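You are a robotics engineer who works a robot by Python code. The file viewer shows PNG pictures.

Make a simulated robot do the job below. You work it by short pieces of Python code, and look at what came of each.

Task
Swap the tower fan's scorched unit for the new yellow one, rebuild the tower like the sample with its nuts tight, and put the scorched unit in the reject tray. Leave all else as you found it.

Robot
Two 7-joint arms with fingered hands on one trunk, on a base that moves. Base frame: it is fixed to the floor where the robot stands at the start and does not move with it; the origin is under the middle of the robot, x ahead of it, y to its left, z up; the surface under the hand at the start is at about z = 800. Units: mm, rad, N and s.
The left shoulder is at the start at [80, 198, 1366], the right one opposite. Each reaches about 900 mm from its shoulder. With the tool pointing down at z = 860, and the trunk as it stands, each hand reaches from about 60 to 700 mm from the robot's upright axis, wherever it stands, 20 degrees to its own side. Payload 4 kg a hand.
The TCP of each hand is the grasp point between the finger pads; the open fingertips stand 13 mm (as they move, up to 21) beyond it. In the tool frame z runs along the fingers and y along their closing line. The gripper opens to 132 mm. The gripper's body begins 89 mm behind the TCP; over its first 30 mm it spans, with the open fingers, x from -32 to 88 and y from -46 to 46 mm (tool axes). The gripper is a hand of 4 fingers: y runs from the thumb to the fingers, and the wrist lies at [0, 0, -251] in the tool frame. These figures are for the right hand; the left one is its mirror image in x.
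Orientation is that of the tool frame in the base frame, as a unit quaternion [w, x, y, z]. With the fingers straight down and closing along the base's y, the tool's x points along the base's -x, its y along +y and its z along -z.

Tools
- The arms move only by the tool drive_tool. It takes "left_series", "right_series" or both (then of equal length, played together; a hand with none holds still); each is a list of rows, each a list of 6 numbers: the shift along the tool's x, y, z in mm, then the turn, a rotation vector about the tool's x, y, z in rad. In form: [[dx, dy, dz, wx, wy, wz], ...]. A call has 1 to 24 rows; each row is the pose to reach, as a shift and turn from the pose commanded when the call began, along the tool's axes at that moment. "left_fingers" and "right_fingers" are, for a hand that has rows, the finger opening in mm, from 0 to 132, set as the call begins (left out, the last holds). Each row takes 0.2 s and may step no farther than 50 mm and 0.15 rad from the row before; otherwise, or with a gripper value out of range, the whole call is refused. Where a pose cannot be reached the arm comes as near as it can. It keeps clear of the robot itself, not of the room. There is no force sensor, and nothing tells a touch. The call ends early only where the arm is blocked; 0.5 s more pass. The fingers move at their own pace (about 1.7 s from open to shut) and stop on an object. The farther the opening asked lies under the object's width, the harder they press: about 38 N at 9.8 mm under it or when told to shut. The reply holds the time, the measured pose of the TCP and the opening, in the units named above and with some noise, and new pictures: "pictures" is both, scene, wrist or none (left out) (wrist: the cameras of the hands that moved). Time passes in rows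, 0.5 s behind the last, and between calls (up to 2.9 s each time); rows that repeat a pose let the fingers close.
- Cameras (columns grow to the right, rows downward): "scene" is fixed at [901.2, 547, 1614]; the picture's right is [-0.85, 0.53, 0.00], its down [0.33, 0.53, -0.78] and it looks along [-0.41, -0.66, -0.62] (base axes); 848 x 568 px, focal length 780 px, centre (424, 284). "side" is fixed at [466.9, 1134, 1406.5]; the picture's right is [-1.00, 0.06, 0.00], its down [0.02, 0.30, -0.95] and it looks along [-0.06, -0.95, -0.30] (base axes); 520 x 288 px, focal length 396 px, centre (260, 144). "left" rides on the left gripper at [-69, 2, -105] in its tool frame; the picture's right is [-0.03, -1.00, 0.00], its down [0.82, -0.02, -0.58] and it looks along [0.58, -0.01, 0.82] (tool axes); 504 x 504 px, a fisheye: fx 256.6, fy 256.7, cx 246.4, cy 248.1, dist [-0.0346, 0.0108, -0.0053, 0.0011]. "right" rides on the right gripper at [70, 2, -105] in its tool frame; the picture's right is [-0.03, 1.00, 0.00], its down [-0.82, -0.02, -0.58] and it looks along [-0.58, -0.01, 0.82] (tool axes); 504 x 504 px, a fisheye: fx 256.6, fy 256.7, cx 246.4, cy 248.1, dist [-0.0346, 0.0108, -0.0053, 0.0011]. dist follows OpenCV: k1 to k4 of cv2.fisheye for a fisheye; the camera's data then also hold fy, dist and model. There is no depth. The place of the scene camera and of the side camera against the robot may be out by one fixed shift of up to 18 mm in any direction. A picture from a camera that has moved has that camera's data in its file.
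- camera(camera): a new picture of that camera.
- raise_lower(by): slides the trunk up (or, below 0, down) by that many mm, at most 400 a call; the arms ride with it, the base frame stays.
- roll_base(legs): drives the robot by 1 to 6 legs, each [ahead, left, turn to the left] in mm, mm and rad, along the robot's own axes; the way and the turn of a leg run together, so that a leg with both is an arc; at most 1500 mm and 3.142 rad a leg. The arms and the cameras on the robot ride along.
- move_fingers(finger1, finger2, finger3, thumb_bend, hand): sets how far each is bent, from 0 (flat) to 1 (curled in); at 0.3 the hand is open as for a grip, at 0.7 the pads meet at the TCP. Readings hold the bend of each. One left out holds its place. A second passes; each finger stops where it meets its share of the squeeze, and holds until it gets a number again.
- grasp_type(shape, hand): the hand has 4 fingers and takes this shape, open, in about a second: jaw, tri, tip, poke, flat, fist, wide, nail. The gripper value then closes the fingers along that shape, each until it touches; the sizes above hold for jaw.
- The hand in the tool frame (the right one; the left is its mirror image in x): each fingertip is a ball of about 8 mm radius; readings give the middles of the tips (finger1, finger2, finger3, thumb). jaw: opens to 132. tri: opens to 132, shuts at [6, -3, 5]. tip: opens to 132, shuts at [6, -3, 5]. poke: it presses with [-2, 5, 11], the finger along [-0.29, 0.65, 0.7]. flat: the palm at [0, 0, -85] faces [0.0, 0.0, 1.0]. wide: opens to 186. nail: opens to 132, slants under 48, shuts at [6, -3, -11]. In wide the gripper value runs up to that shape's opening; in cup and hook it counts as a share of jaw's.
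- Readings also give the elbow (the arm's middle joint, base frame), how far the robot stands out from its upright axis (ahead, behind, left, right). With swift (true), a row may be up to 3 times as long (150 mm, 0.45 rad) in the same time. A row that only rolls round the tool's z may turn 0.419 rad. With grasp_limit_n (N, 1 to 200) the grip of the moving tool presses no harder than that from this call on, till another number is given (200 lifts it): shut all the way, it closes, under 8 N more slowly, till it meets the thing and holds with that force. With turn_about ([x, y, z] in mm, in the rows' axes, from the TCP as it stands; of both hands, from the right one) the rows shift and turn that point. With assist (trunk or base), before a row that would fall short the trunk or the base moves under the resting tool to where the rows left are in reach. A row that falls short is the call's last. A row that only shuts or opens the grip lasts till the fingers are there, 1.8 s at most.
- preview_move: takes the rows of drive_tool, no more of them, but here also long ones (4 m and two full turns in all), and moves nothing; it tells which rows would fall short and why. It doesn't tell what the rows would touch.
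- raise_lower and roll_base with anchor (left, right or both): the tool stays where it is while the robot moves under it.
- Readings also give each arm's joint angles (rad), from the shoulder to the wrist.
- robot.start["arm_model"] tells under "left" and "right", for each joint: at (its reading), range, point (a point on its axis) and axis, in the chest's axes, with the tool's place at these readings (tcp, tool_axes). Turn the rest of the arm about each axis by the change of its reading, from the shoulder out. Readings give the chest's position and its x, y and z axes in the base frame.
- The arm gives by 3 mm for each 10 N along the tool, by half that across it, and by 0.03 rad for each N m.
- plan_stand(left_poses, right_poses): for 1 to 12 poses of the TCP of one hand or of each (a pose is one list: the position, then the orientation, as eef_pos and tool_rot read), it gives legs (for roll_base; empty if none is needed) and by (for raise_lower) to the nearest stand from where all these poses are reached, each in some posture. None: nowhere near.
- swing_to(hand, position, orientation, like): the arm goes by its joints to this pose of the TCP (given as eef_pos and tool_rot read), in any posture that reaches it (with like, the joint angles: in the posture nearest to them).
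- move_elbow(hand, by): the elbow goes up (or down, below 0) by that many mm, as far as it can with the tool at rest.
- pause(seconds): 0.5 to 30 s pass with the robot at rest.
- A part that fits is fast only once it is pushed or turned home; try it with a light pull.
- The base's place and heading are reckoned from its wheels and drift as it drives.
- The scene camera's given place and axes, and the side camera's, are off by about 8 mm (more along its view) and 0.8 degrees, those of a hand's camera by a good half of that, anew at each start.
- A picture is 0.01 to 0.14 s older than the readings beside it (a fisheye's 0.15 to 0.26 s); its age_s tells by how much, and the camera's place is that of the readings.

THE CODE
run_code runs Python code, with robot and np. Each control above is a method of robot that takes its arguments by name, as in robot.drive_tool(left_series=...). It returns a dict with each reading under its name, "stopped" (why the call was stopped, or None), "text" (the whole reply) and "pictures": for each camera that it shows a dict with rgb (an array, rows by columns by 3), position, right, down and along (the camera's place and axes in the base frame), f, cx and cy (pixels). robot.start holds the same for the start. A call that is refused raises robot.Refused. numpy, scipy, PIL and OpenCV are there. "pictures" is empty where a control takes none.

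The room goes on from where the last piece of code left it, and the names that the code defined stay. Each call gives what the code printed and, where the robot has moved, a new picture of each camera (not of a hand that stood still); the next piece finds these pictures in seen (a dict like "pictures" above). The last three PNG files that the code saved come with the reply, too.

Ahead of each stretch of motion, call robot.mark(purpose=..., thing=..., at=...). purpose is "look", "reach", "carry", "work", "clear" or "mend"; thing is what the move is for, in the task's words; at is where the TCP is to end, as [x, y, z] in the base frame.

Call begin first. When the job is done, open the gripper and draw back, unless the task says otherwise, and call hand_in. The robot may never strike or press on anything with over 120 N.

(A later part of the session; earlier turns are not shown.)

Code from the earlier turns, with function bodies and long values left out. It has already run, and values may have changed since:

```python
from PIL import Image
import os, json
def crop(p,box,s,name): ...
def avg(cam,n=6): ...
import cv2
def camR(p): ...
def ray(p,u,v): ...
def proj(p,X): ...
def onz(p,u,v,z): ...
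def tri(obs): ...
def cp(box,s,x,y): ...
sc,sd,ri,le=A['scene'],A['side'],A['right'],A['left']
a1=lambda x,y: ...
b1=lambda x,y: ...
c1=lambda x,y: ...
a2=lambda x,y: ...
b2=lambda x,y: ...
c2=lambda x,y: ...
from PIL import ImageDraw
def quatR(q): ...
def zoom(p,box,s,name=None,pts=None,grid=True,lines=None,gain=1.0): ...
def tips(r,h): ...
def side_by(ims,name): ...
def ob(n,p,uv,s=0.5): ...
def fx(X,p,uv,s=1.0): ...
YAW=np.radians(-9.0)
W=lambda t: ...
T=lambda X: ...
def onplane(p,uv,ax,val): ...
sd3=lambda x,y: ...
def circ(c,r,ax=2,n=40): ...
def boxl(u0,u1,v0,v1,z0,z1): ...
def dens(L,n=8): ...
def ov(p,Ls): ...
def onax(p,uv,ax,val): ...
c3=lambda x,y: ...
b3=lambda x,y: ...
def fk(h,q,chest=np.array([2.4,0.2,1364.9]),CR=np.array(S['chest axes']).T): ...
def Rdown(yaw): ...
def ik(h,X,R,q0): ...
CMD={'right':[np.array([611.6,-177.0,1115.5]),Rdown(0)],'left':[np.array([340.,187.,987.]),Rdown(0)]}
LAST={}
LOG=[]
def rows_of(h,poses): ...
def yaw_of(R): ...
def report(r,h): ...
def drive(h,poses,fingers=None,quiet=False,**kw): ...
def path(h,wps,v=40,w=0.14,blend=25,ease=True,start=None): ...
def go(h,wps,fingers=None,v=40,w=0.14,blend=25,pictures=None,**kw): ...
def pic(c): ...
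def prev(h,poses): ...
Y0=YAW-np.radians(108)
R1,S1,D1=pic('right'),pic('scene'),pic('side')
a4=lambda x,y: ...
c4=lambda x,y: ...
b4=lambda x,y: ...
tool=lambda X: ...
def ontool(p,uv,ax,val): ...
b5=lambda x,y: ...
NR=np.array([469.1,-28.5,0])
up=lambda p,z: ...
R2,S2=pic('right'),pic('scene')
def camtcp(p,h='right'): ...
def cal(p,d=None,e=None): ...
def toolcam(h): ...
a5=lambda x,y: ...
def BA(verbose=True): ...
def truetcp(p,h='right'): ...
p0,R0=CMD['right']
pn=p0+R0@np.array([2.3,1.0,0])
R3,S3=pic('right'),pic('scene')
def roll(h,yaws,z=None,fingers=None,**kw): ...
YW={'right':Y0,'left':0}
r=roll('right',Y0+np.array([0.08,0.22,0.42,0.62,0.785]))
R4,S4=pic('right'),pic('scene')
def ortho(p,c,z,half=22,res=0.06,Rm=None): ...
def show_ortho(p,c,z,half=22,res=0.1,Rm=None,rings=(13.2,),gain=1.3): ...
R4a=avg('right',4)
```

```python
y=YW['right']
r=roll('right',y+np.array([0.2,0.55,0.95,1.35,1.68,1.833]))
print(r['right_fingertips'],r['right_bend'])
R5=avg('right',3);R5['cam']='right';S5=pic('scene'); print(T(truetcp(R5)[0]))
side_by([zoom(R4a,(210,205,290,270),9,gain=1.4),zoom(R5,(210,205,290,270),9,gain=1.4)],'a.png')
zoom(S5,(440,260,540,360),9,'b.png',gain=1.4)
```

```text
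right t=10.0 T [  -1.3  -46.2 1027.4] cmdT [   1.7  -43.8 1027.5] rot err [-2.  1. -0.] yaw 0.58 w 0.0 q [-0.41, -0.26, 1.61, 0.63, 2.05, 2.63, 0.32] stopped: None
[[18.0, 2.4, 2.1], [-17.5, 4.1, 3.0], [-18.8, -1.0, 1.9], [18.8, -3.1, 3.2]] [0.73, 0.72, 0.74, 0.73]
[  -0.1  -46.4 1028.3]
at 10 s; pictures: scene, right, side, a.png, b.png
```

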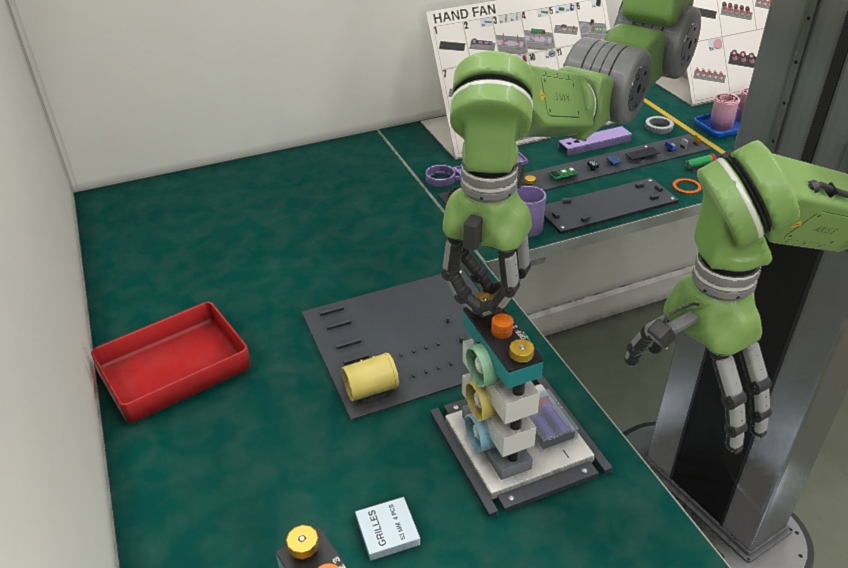

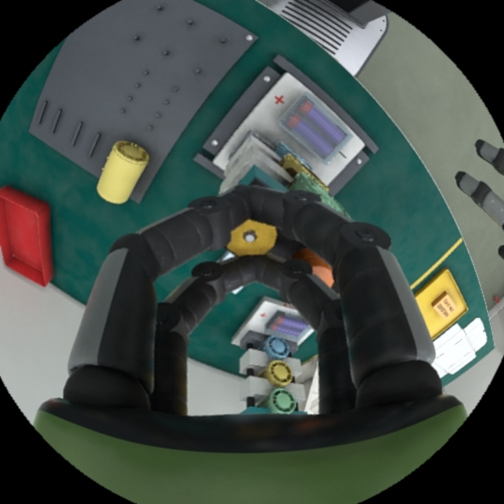

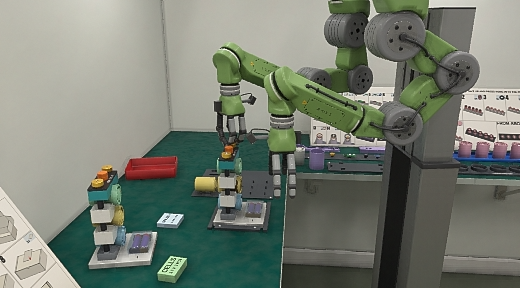

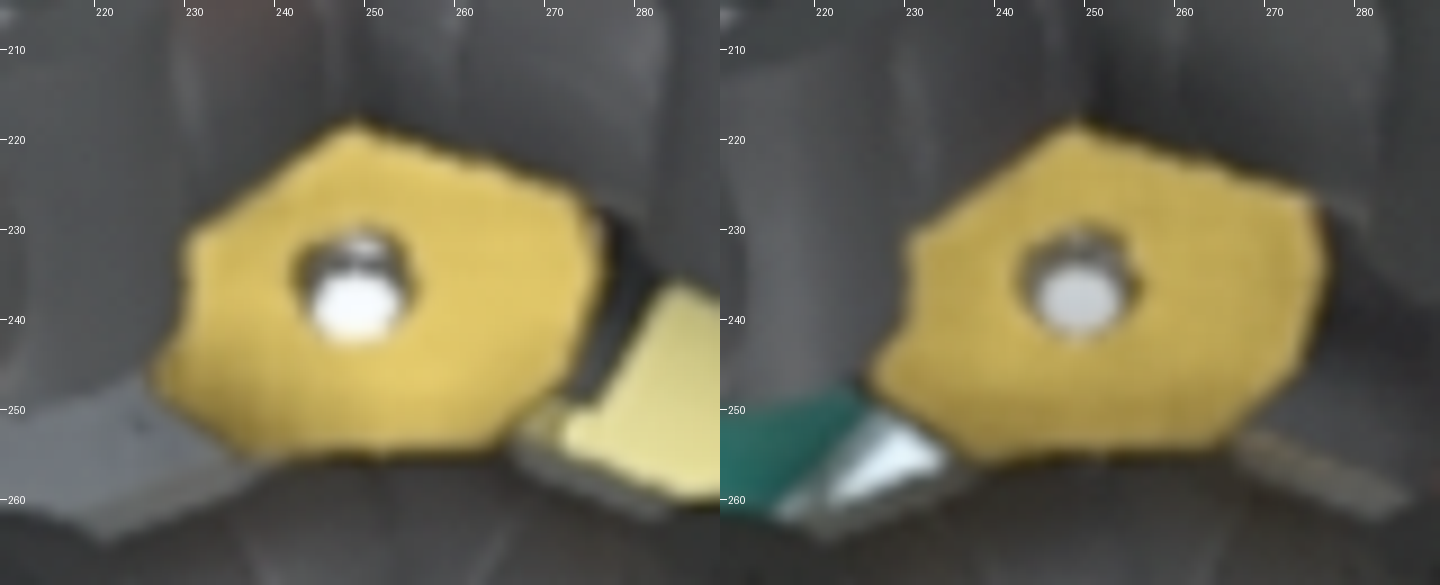

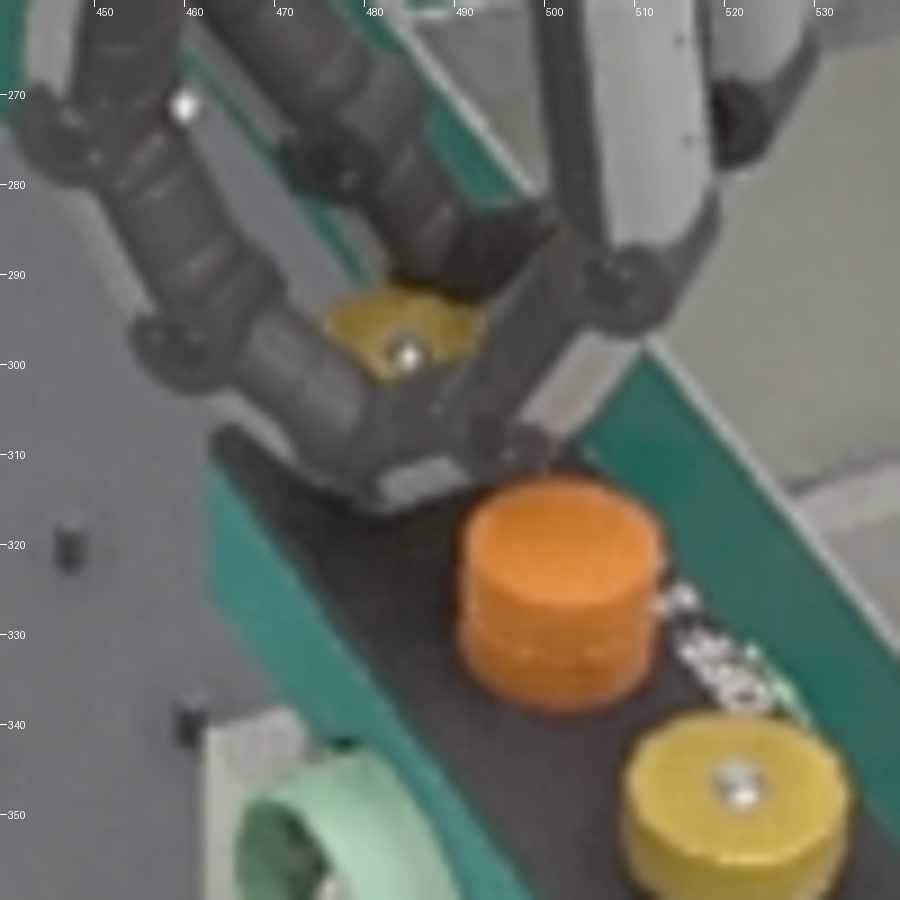

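```python
Y1=YAW+np.radians(198)
def sweep(a,b,m=0.41):
    n=int(np.ceil(abs(b-a)/m+1.0)); sp=np.ones(n); sp[0]=.5; sp[-1]=.5; return a+(b-a)*np.cumsum(sp)/sp.sum()
ys=sweep(YW['right'],Y1); z0=CMD['right'][0][2]
try: r=roll('right',ys,z=z0+np.linspace(0,1.0,len(ys)+1)[1:])
except robot.Refused as e:
    print('refused',e); r=roll('right',ys)
print(r['right_fingertips'],r['right_bend'])
R6=avg('right',3);R6['cam']='right';S6=pic('scene'); print(T(truetcp(R6)[0]))
side_by([zoom(R4a,(225,215,285,260),12,gain=1.4),zoom(R6,(225,215,285,260),12,gain=1.4)],'a.png')
zoom(S6,(440,260,540,360),9,'b.png',gain=1.4)
side_by([zoom(R5,(85,130,165,210),8),zoom(R5,(225,290,325,420),6)],'c.png')
```

```text
right t=12.2 T [  -1.3  -45.1 1029.2] cmdT [   1.7  -43.8 1028.5] rot err [-0.  2.  1.] yaw -2.98 w 0.0 q [-0.41, -0.26, 1.68, 0.56, 2.06, 2.62, -2.4] stopped: None
[[18.4, 3.0, 3.6], [-17.6, 4.1, 4.2], [-18.8, -1.0, 1.9], [18.8, -3.1, 3.2]] [0.73, 0.72, 0.73, 0.73]
[   0.7  -42.7 1027.1]
at 12 s; pictures: scene, right, side, a.png, b.png, c.png
```

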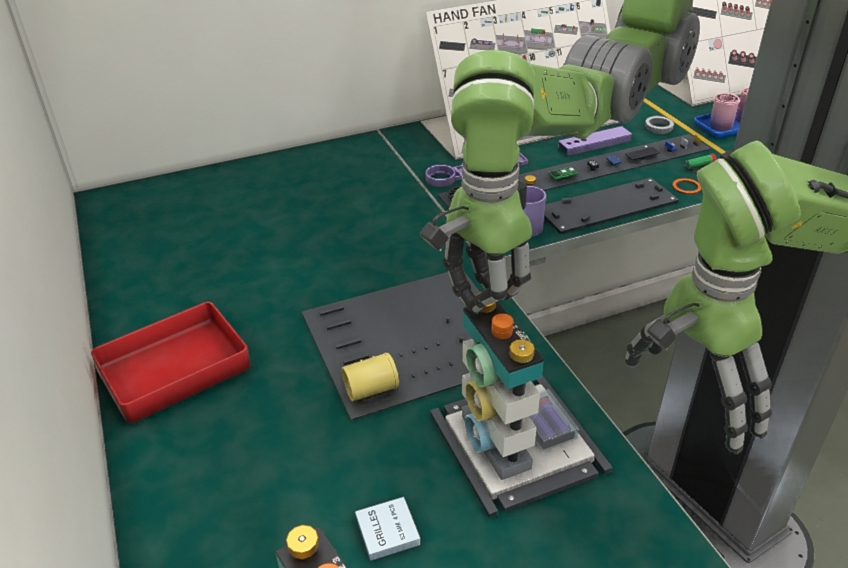

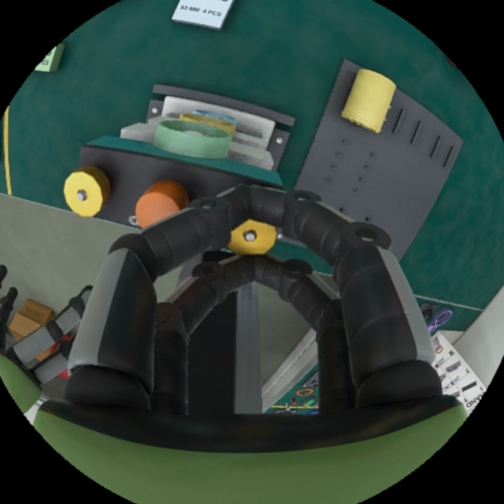

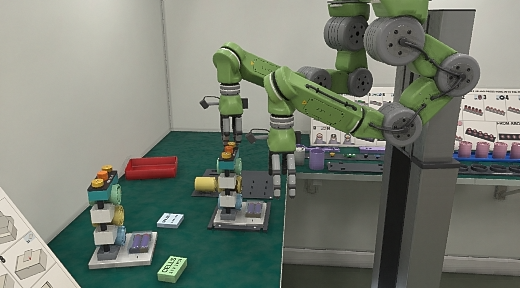

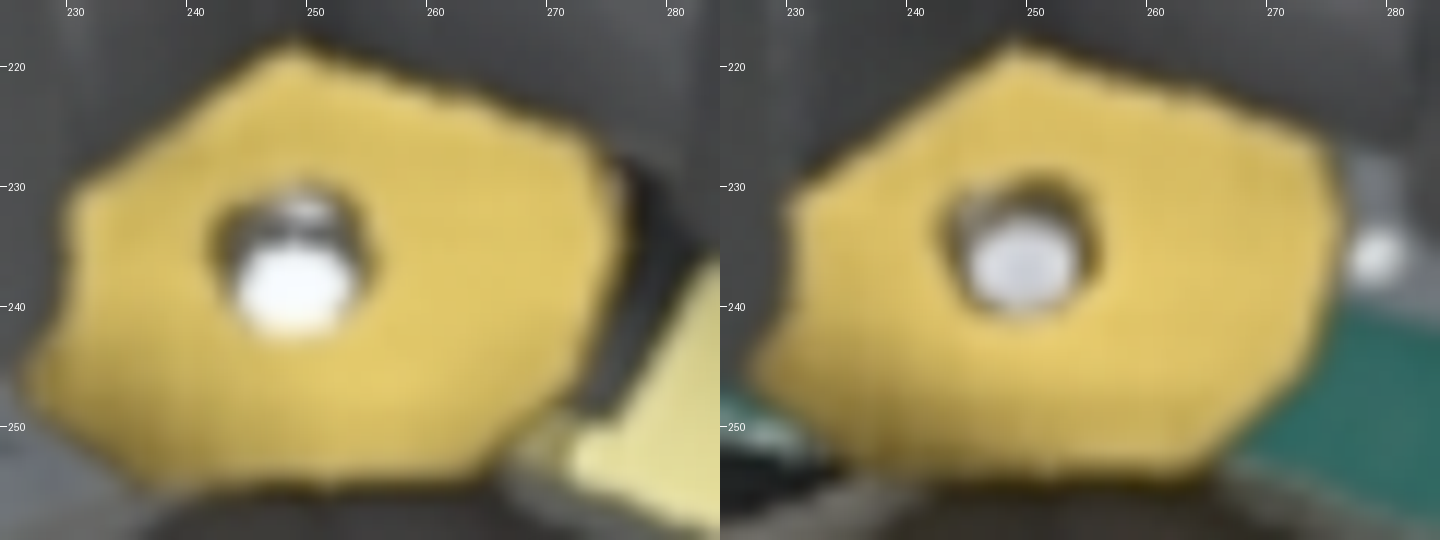

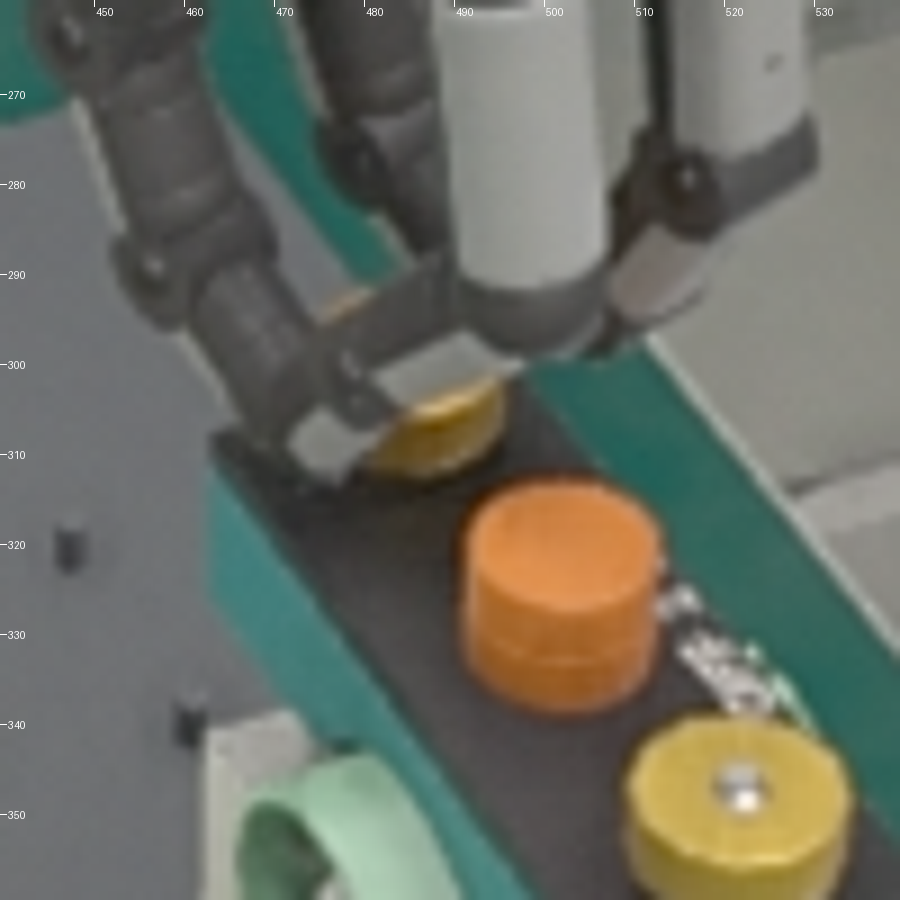

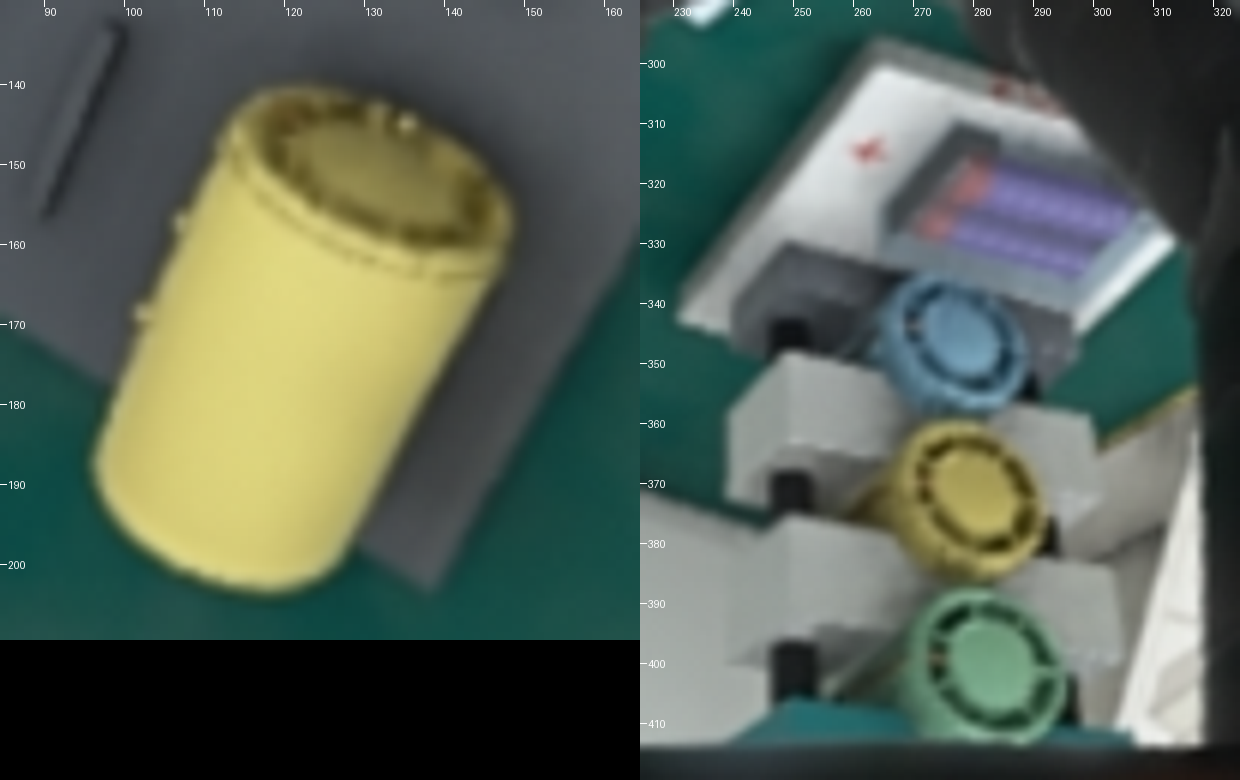

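```python
def rewind(h,ya,yb,z1,lift=10,op=14):
    z0=CMD[h][0][2]; s=np.sign(yb-ya); zt=max(z0,z1)+lift
    mid=sweep(ya+s*0.19,yb-s*0.19); mid=np.linspace(ya+s*0.19,yb-s*0.19,int(np.ceil((abs(yb-ya)-0.38)/0.41))+1)[1:]
    ys=np.concatenate([[ya,ya+s*0.05,ya+s*0.19],mid,[yb-s*0.05,yb]])
    zs=np.concatenate([[z0,(z0+zt)/2,zt],np.full(len(mid),zt),[(zt+z1)/2,z1]])
    return roll(h,ys,zs,fingers=op)
def stroke(h,yb,dz,grip=1,**kw):
    ya=YW[h]; z0=CMD[h][0][2]; ys=np.concatenate([[ya],sweep(ya,yb)])
    return roll(h,ys,z0+dz*(ys-ya)/(yb-ya),fingers=grip,**kw)
def look2(ref=None,box=(440,260,540,360)):
    Rr=avg('right',3);Rr['cam']='right';Ss=avg('scene',2);Ss['cam']='scene'
    side_by([zoom(Rr,(205,175,295,285),7,gain=1.4),zoom(Ss,box,7.7,gain=1.4)],'a.png'); return Rr,Ss
r=rewind('right',Y1,Y0,1028.3)
R7,S7=look2(); os.replace('a.png','b.png')
r=stroke('right',Y1,1.3)
print(r['right_fingertips'],r['right_bend'])
R8,S8=look2()
```

```text
right t=16.8 T [  -1.2  -44.1 1029.6] cmdT [   1.7  -43.8 1028.3] rot err [ 1.  3. -3.] yaw -2.04 w 13.0 q [-0.41, -0.2, 1.5, 0.76, 1.83, 2.88, 2.72] stopped: None
right t=20.9 T [  -0.7  -45.5 1030.4] cmdT [   1.7  -43.8 1029.6] rot err [-2.  2.  3.] yaw -2.98 w 0.0 q [-0.41, -0.26, 1.68, 0.56, 2.06, 2.62, -2.4] stopped: None
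[[17.3, 5.7, 4.9], [-17.8, 0.2, 3.7], [-17.9, -4.2, 4.1], [18.9, 0.9, 2.9]] [0.71, 0.73, 0.72, 0.74]
at 21 s; pictures: scene, side, b.png, a.png
```

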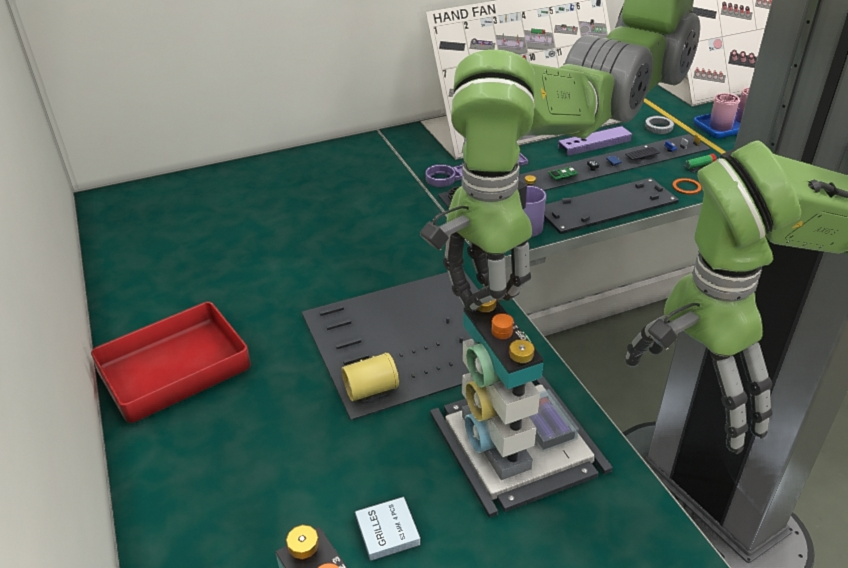

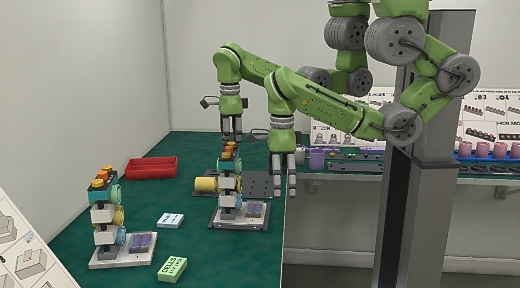

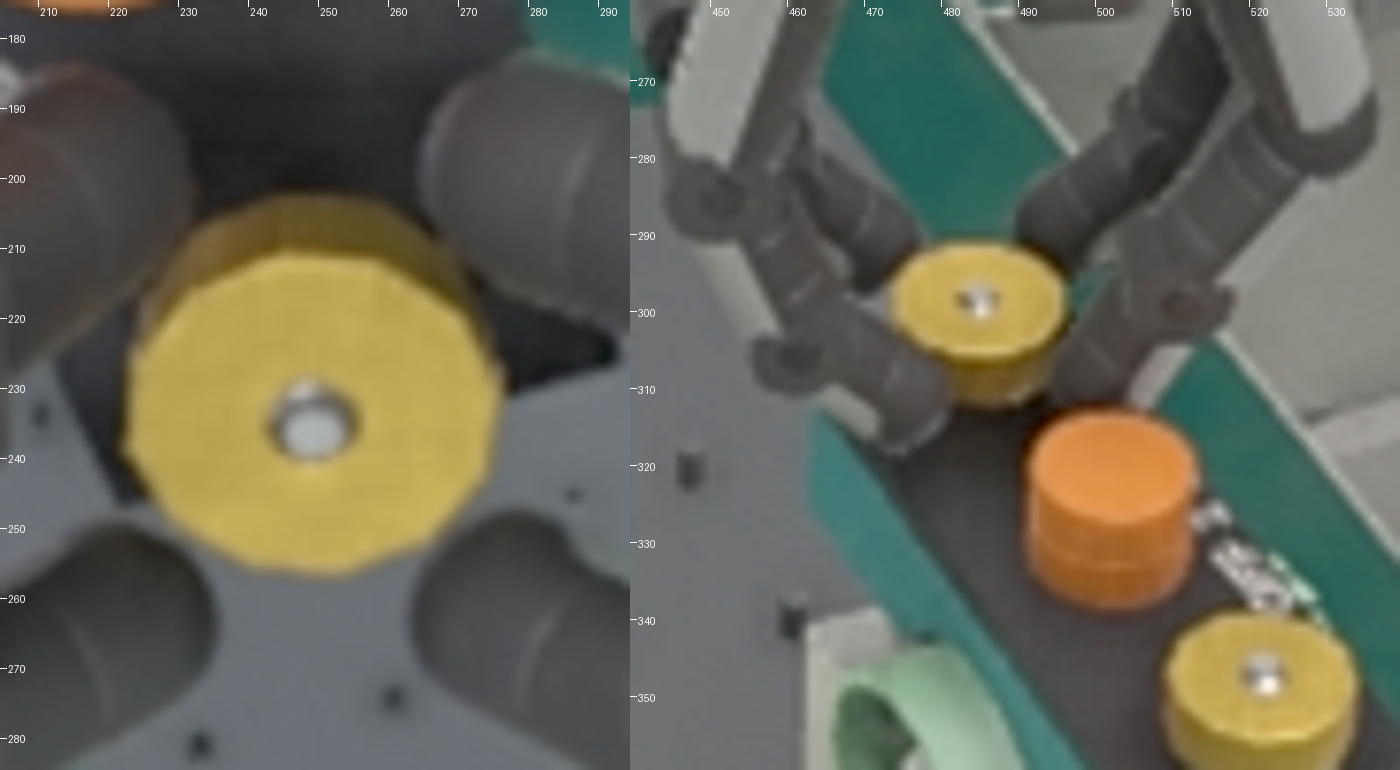

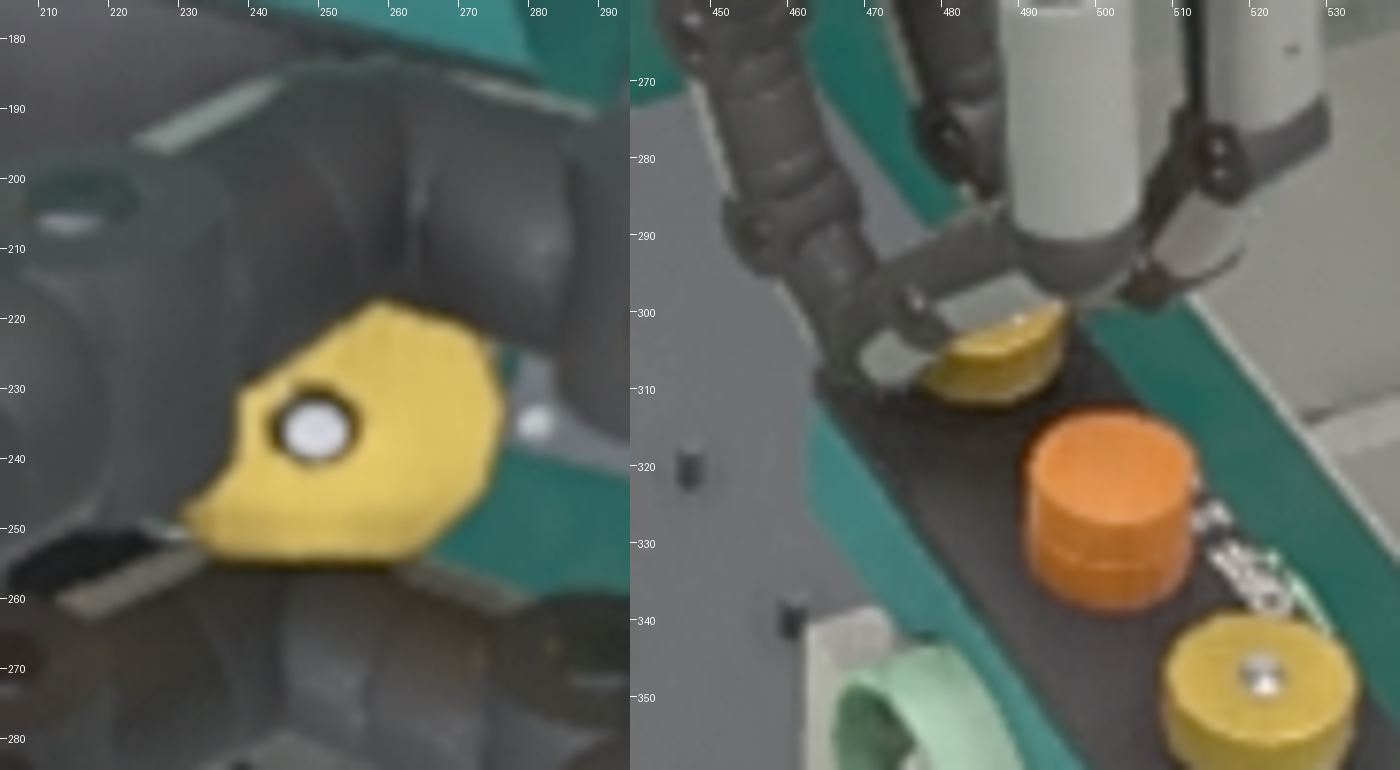

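```python
def prof(p,u0,u1,v0,v1):
    a=p['rgb'][v0:v1,u0:u1].astype(float); return ((a[...,0]+a[...,1])/2-a[...,2]).mean(1)
np.set_printoptions(precision=1,suppress=True,linewidth=200)
for n,p in [('0',sc),('1',S1),('2',S2),('7',S7),('6',S6),('8',S8)]:
    print(n,prof(p,483,488,287,295).round(0),prof(p,485,489,302,316).round(0),'| L',prof(p,519,524,336,342).round(0),prof(p,519,524,359,365).round(0))
side_by([zoom(q,(234,220,264,250),12) for q in (R3,R6,R7,R8)],'a.png')
side_by([zoom(q,(470,285,500,318),12,gain=1.4) for q in (sc,S7,S6,S8)],'b.png')
```

```text
0 [-13. -12.  -9.   5.  37.  75. 100. 102.] [104. 113. 114. 106.  89.  71.  62.  60.  57.  47.  30.  14.   6.   4.] | L [  9.  13.  32.  66.  99. 114.] [75. 71. 56. 33. 14.  4.]
1 [-13. -12.  -9.   6.  40.  81. 108. 111.] [111. 117. 117. 108.  89.  71.  62.  59.  56.  47.  30.  14.   6.   4.] | L [  8.  12.  29.  60.  90. 105.] [76. 70. 55. 33. 15.  5.]
2 [-12. -12.  -8.   7.  40.  80. 106. 109.] [104. 109. 108. 100.  82.  65.  55.  52.  50.  42.  28.  13.   5.   4.] | L [ 8. 12. 27. 55. 83. 98.] [76. 71. 56. 33. 14.  4.]
7 [-13. -12.  -9.   6.  40.  80. 104. 110.] [ 99. 106. 106.  97.  79.  62.  53.  50.  47.  38.  24.  11.   6.   4.] | L [ 8.  9. 18. 44. 76. 96.] [71. 67. 56. 38. 20.  8.]
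6 [1. 1. 0. 0. 1. 2. 2. 2.] [ 8. 16. 32. 50. 55. 50. 46. 46. 44. 36. 25. 14.  8.  7.] | L [ 8.  9. 20. 46. 78. 99.] [73. 69. 58. 38. 19.  8.]
8 [3. 3. 3. 3. 2. 2. 3. 3.] [40. 68. 86. 85. 72. 60. 56. 54. 50. 39. 23. 11.  6.  6.] | L [ 8.  8. 17. 40. 71. 94.] [74. 70. 61. 44. 23. 10.]
at 21 s; pictures: a.png, b.png
```

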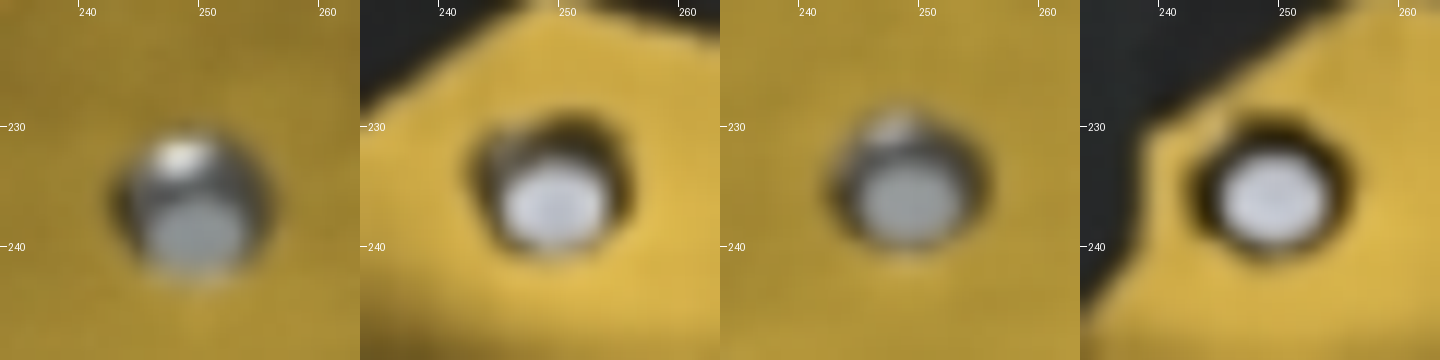

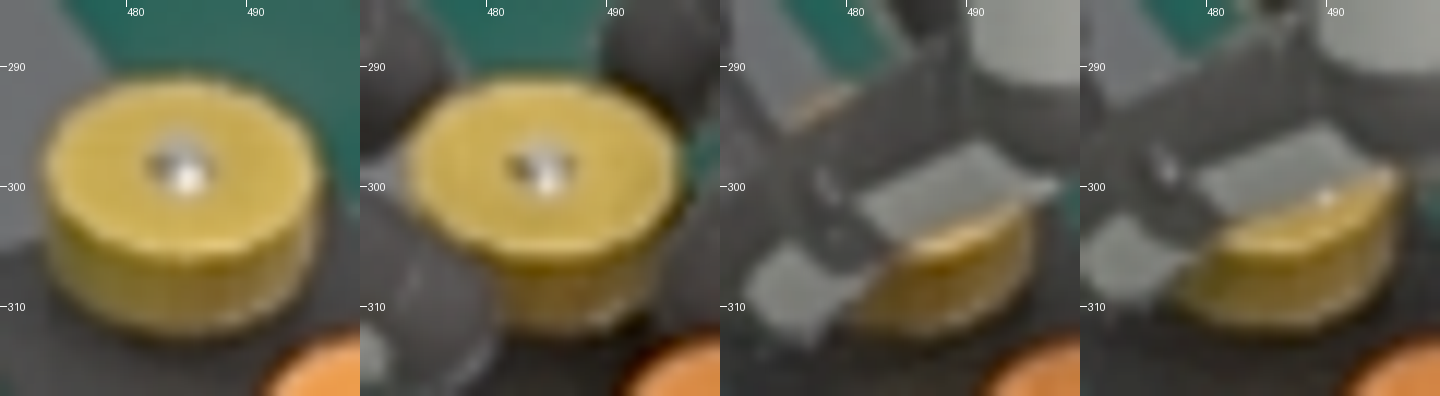

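```python
r=rewind('right',Y1,Y0,1027.6,lift=9)
R9,S9=look2(); os.replace('a.png','b.png')
r=stroke('right',Y1,2.2,grip=0,grasp_limit_n=14)
print(r['right_fingertips'],r['right_bend'])
R10,S10=look2()
side_by([zoom(q,(234,220,264,250),12) for q in (R7,R8,R9,R10)],'c.png')
```

```text
right t=25.5 T [  -1.   -44.3 1027.9] cmdT [   1.7  -43.8 1027.6] rot err [-1.  6. -1.] yaw -2.04 w 14.9 q [-0.41, -0.2, 1.5, 0.77, 1.83, 2.88, 2.72] stopped: None
right t=29.6 T [  -0.2  -44.8 1030.1] cmdT [   1.7  -43.8 1029.8] rot err [-2.  2.  3.] yaw -2.98 w 0.0 q [-0.41, -0.26, 1.68, 0.56, 2.06, 2.62, -2.4] stopped: None
[[17.5, 7.5, 5.4], [-17.4, 4.9, 3.7], [-17.7, -6.1, 3.8], [19.8, -4.1, 3.8]] [0.71, 0.72, 0.71, 0.72]
at 30 s; pictures: scene, side, b.png, a.png, c.png
```

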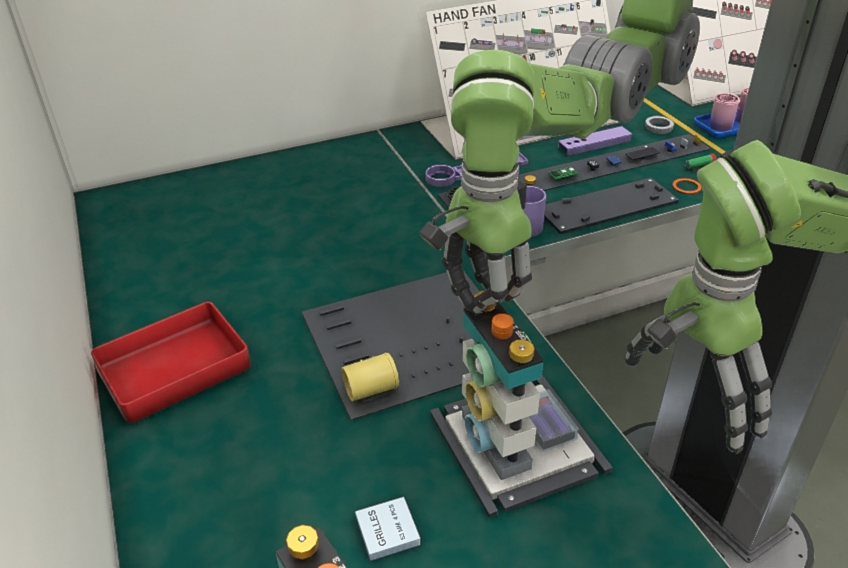

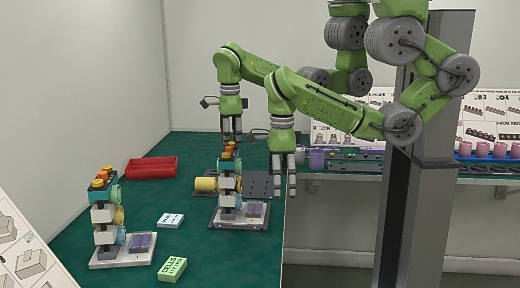

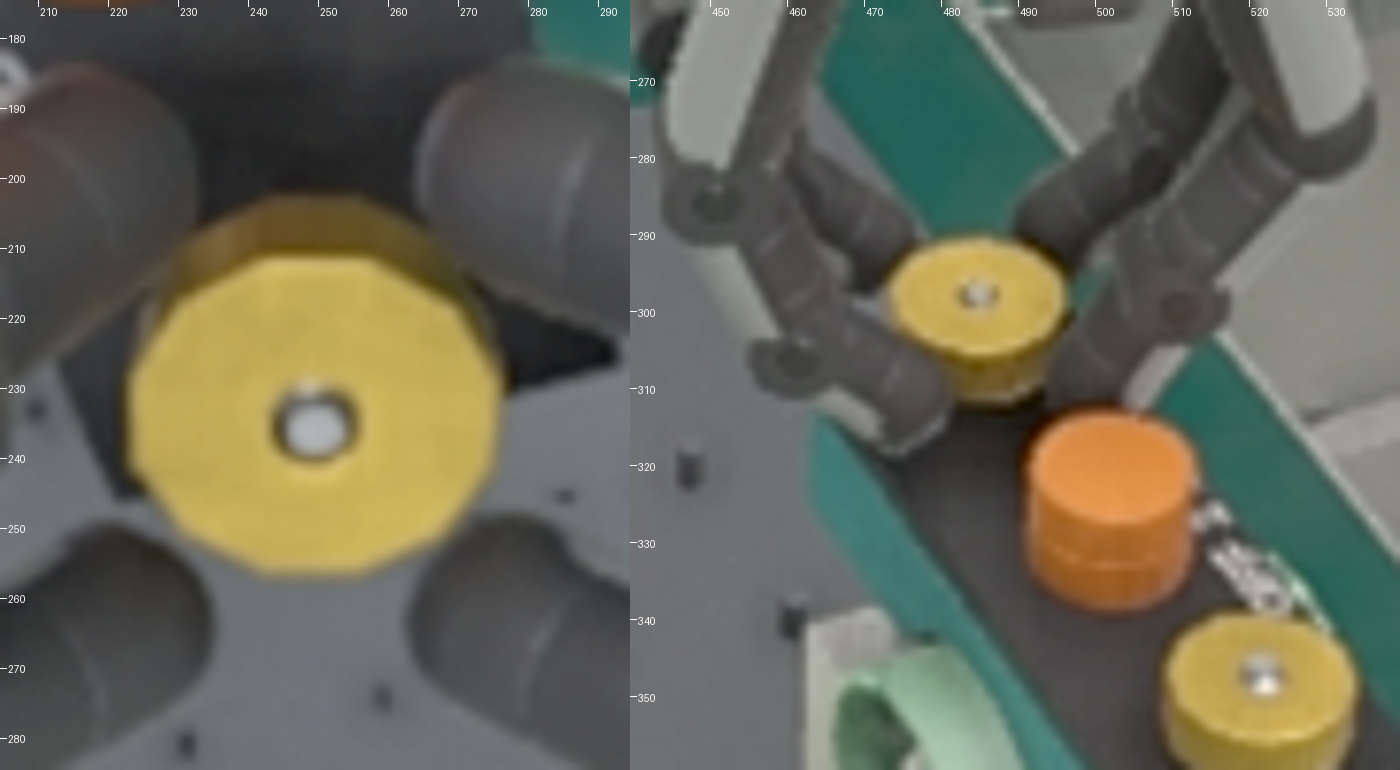

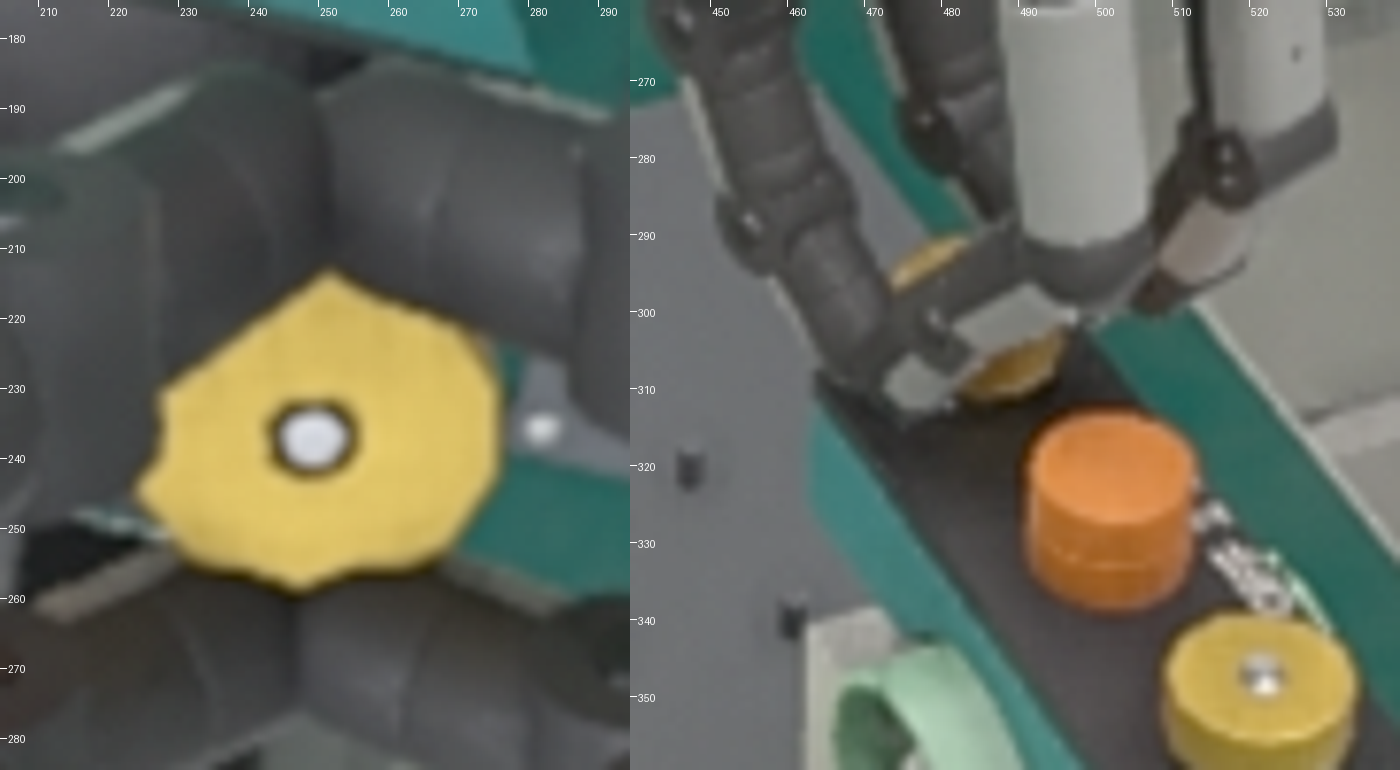

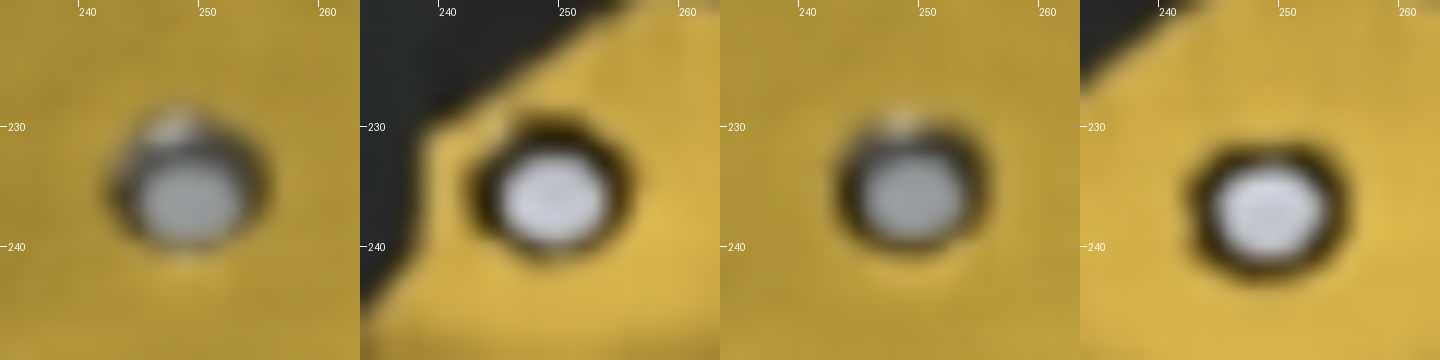

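```python
HIST=[R8,R9,R10]; ZS=1027.6
def cycle():
    global ZS
    ZS+=0.85
    r=rewind('right',Y1,Y0,ZS,lift=8)
    Ra,Sa=look2(); os.replace('a.png','b.png')
    r=stroke('right',Y1,2.2,grip=0)
    print(r['right_fingertips'])
    Rb,Sb=look2(); HIST.extend([Ra,Rb])
    side_by([zoom(q,(234,220,264,250),10) for q in HIST[-5:]],'c.png')
    print(prof(Sa,483,488,284,295).round(0))
    return Ra,Sa,Rb,Sb
print(prof(S9,483,488,284,295).round(0))
o=cycle()
```

```text
[-13. -13. -13. -12. -11.  -2.  22.  59.  92. 109. 111.]
right t=34.3 T [  -1.   -43.8 1029.6] cmdT [   1.7  -43.8 1028.4] rot err [-1.  6. -1.] yaw -2.04 w 12.2 q [-0.42, -0.2, 1.5, 0.76, 1.83, 2.88, 2.72] stopped: None
right t=38.3 T [  -1.2  -45.  1031.5] cmdT [   1.7  -43.8 1030.6] rot err [-4.  4.  1.] yaw -2.98 w 0.0 q [-0.41, -0.25, 1.68, 0.56, 2.05, 2.64, -2.41] stopped: None
[[18.3, 4.5, 4.0], [-18.7, 0.4, 1.9], [-18.2, -4.7, 3.1], [18.6, -1.6, 3.4]]
[-14. -14. -13. -12.  -8.   8.  42.  81. 105. 112. 110.]
at 38 s; pictures: scene, side, b.png, a.png, c.png
```

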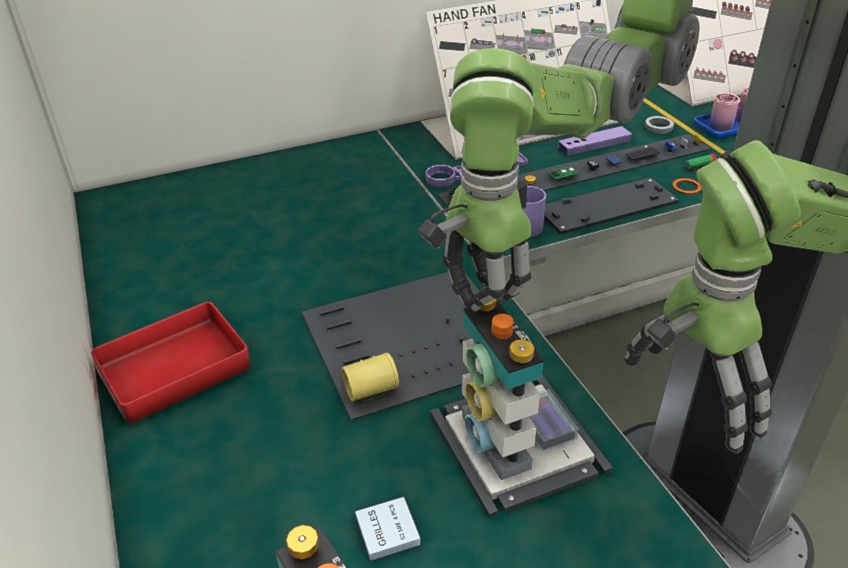

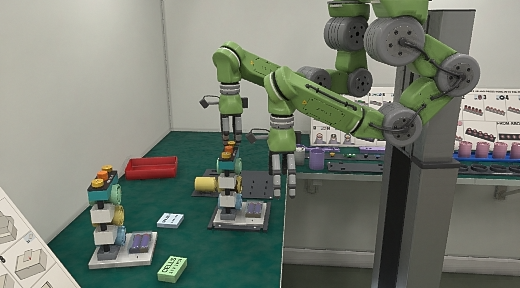

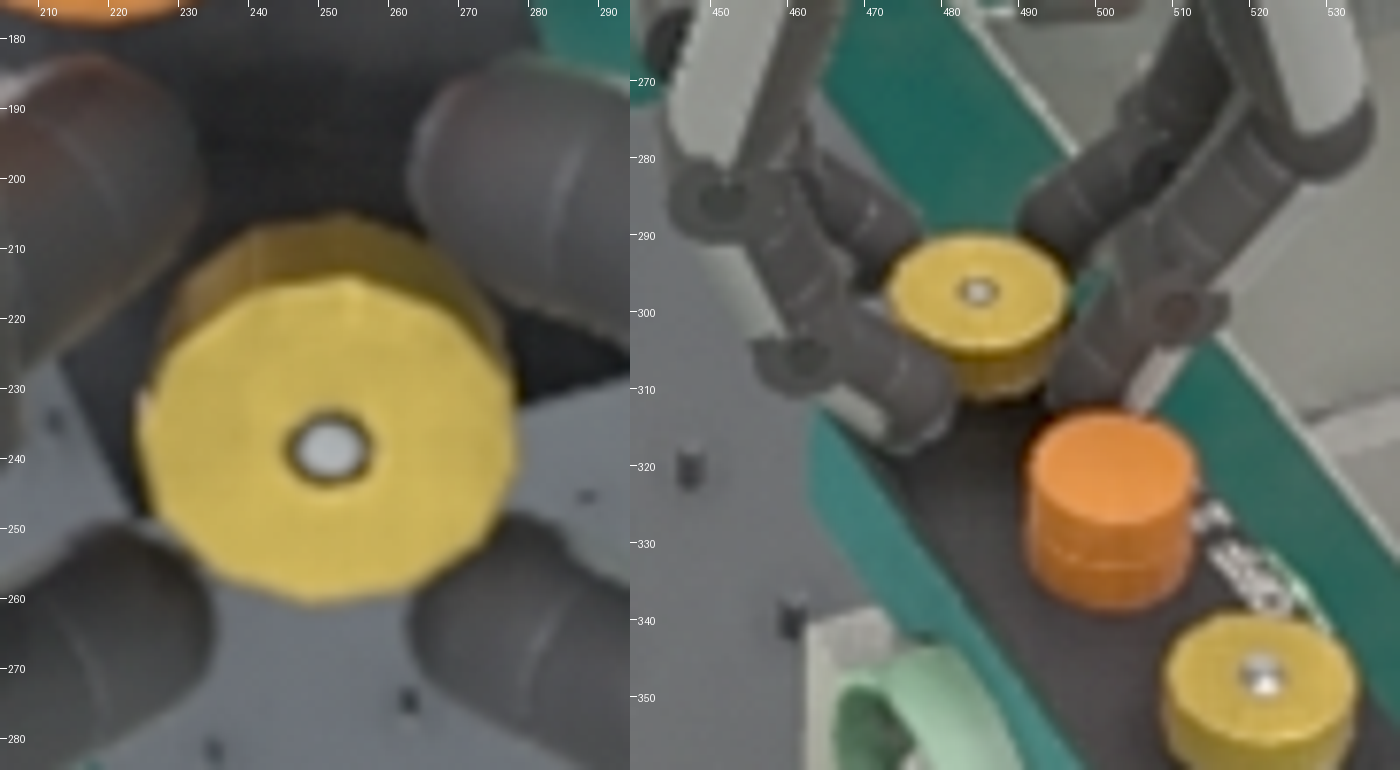

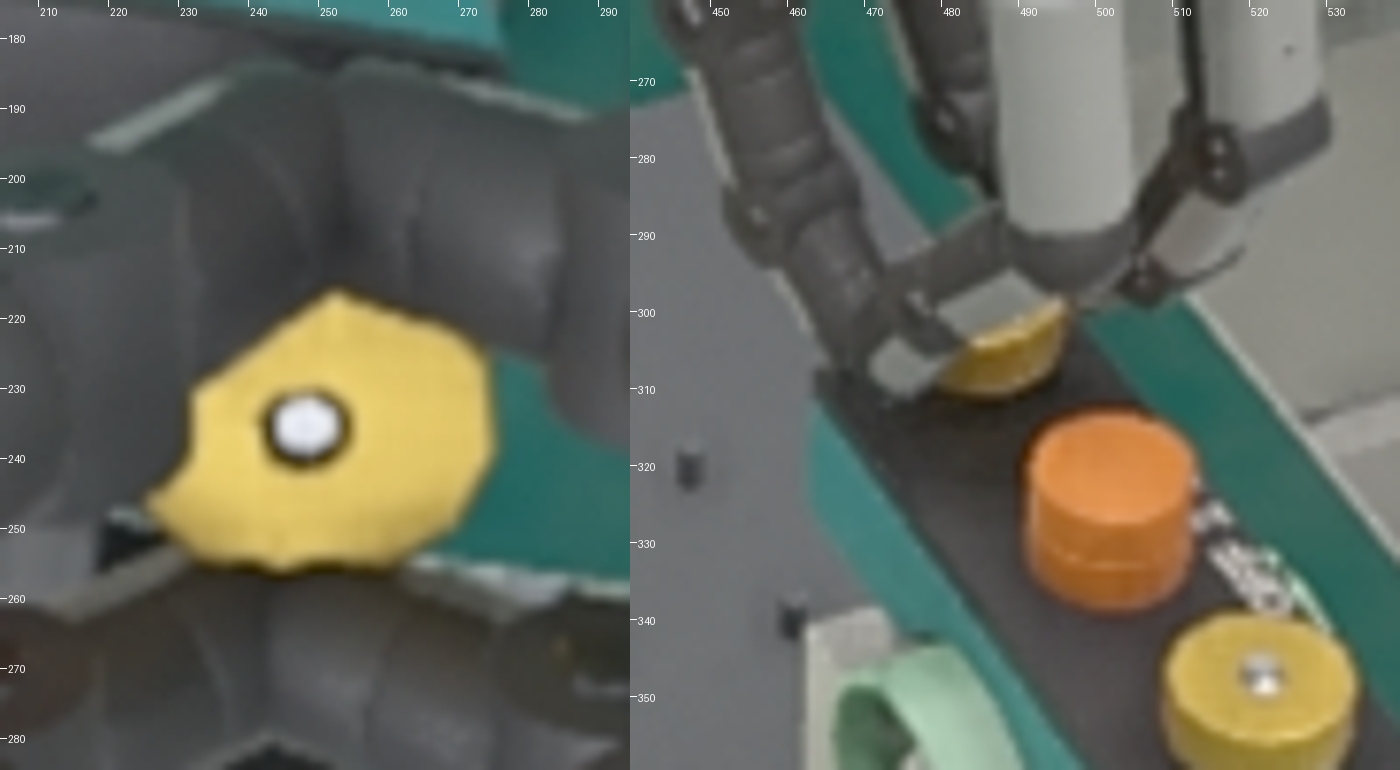

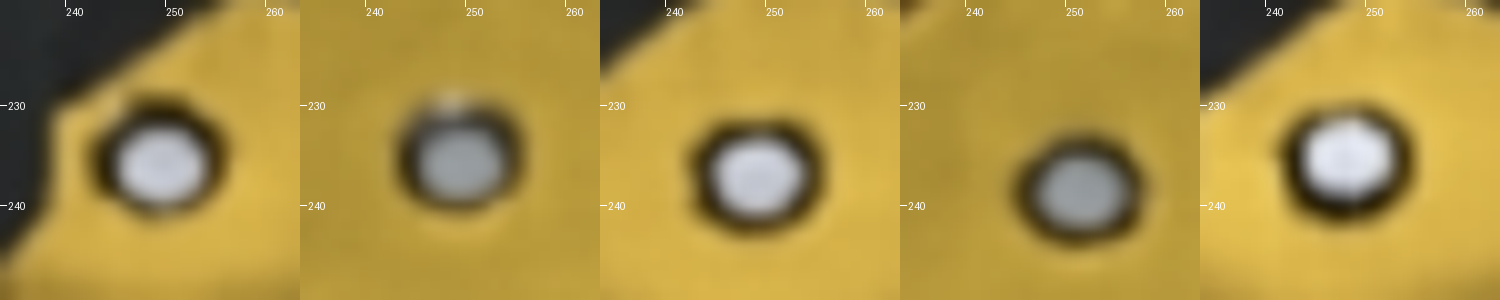

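```python
o=cycle()
```

```text
right t=42.9 T [  -1.4  -43.4 1029.8] cmdT [   1.7  -43.8 1029.3] rot err [-0.  4. -3.] yaw -2.04 w 15.4 q [-0.41, -0.21, 1.51, 0.76, 1.83, 2.88, 2.72] stopped: None
right t=47.6 T [  -1.   -44.4 1034.8] cmdT [   1.7  -43.8 1031.5] rot err [-0.  2. -1.] yaw -2.99 w 0.1 q [-0.42, -0.25, 1.68, 0.56, 2.04, 2.65, -2.42] stopped: None
[[18.1, 1.7, 4.4], [-17.5, 3.8, 3.3], [-17.6, -1.8, 4.1], [18.7, -3.5, 2.9]]
[-14. -14. -13. -11.  -1.  25.  62.  95. 111. 115. 111.]
at 48 s; pictures: scene, side, b.png, a.png, c.png
```

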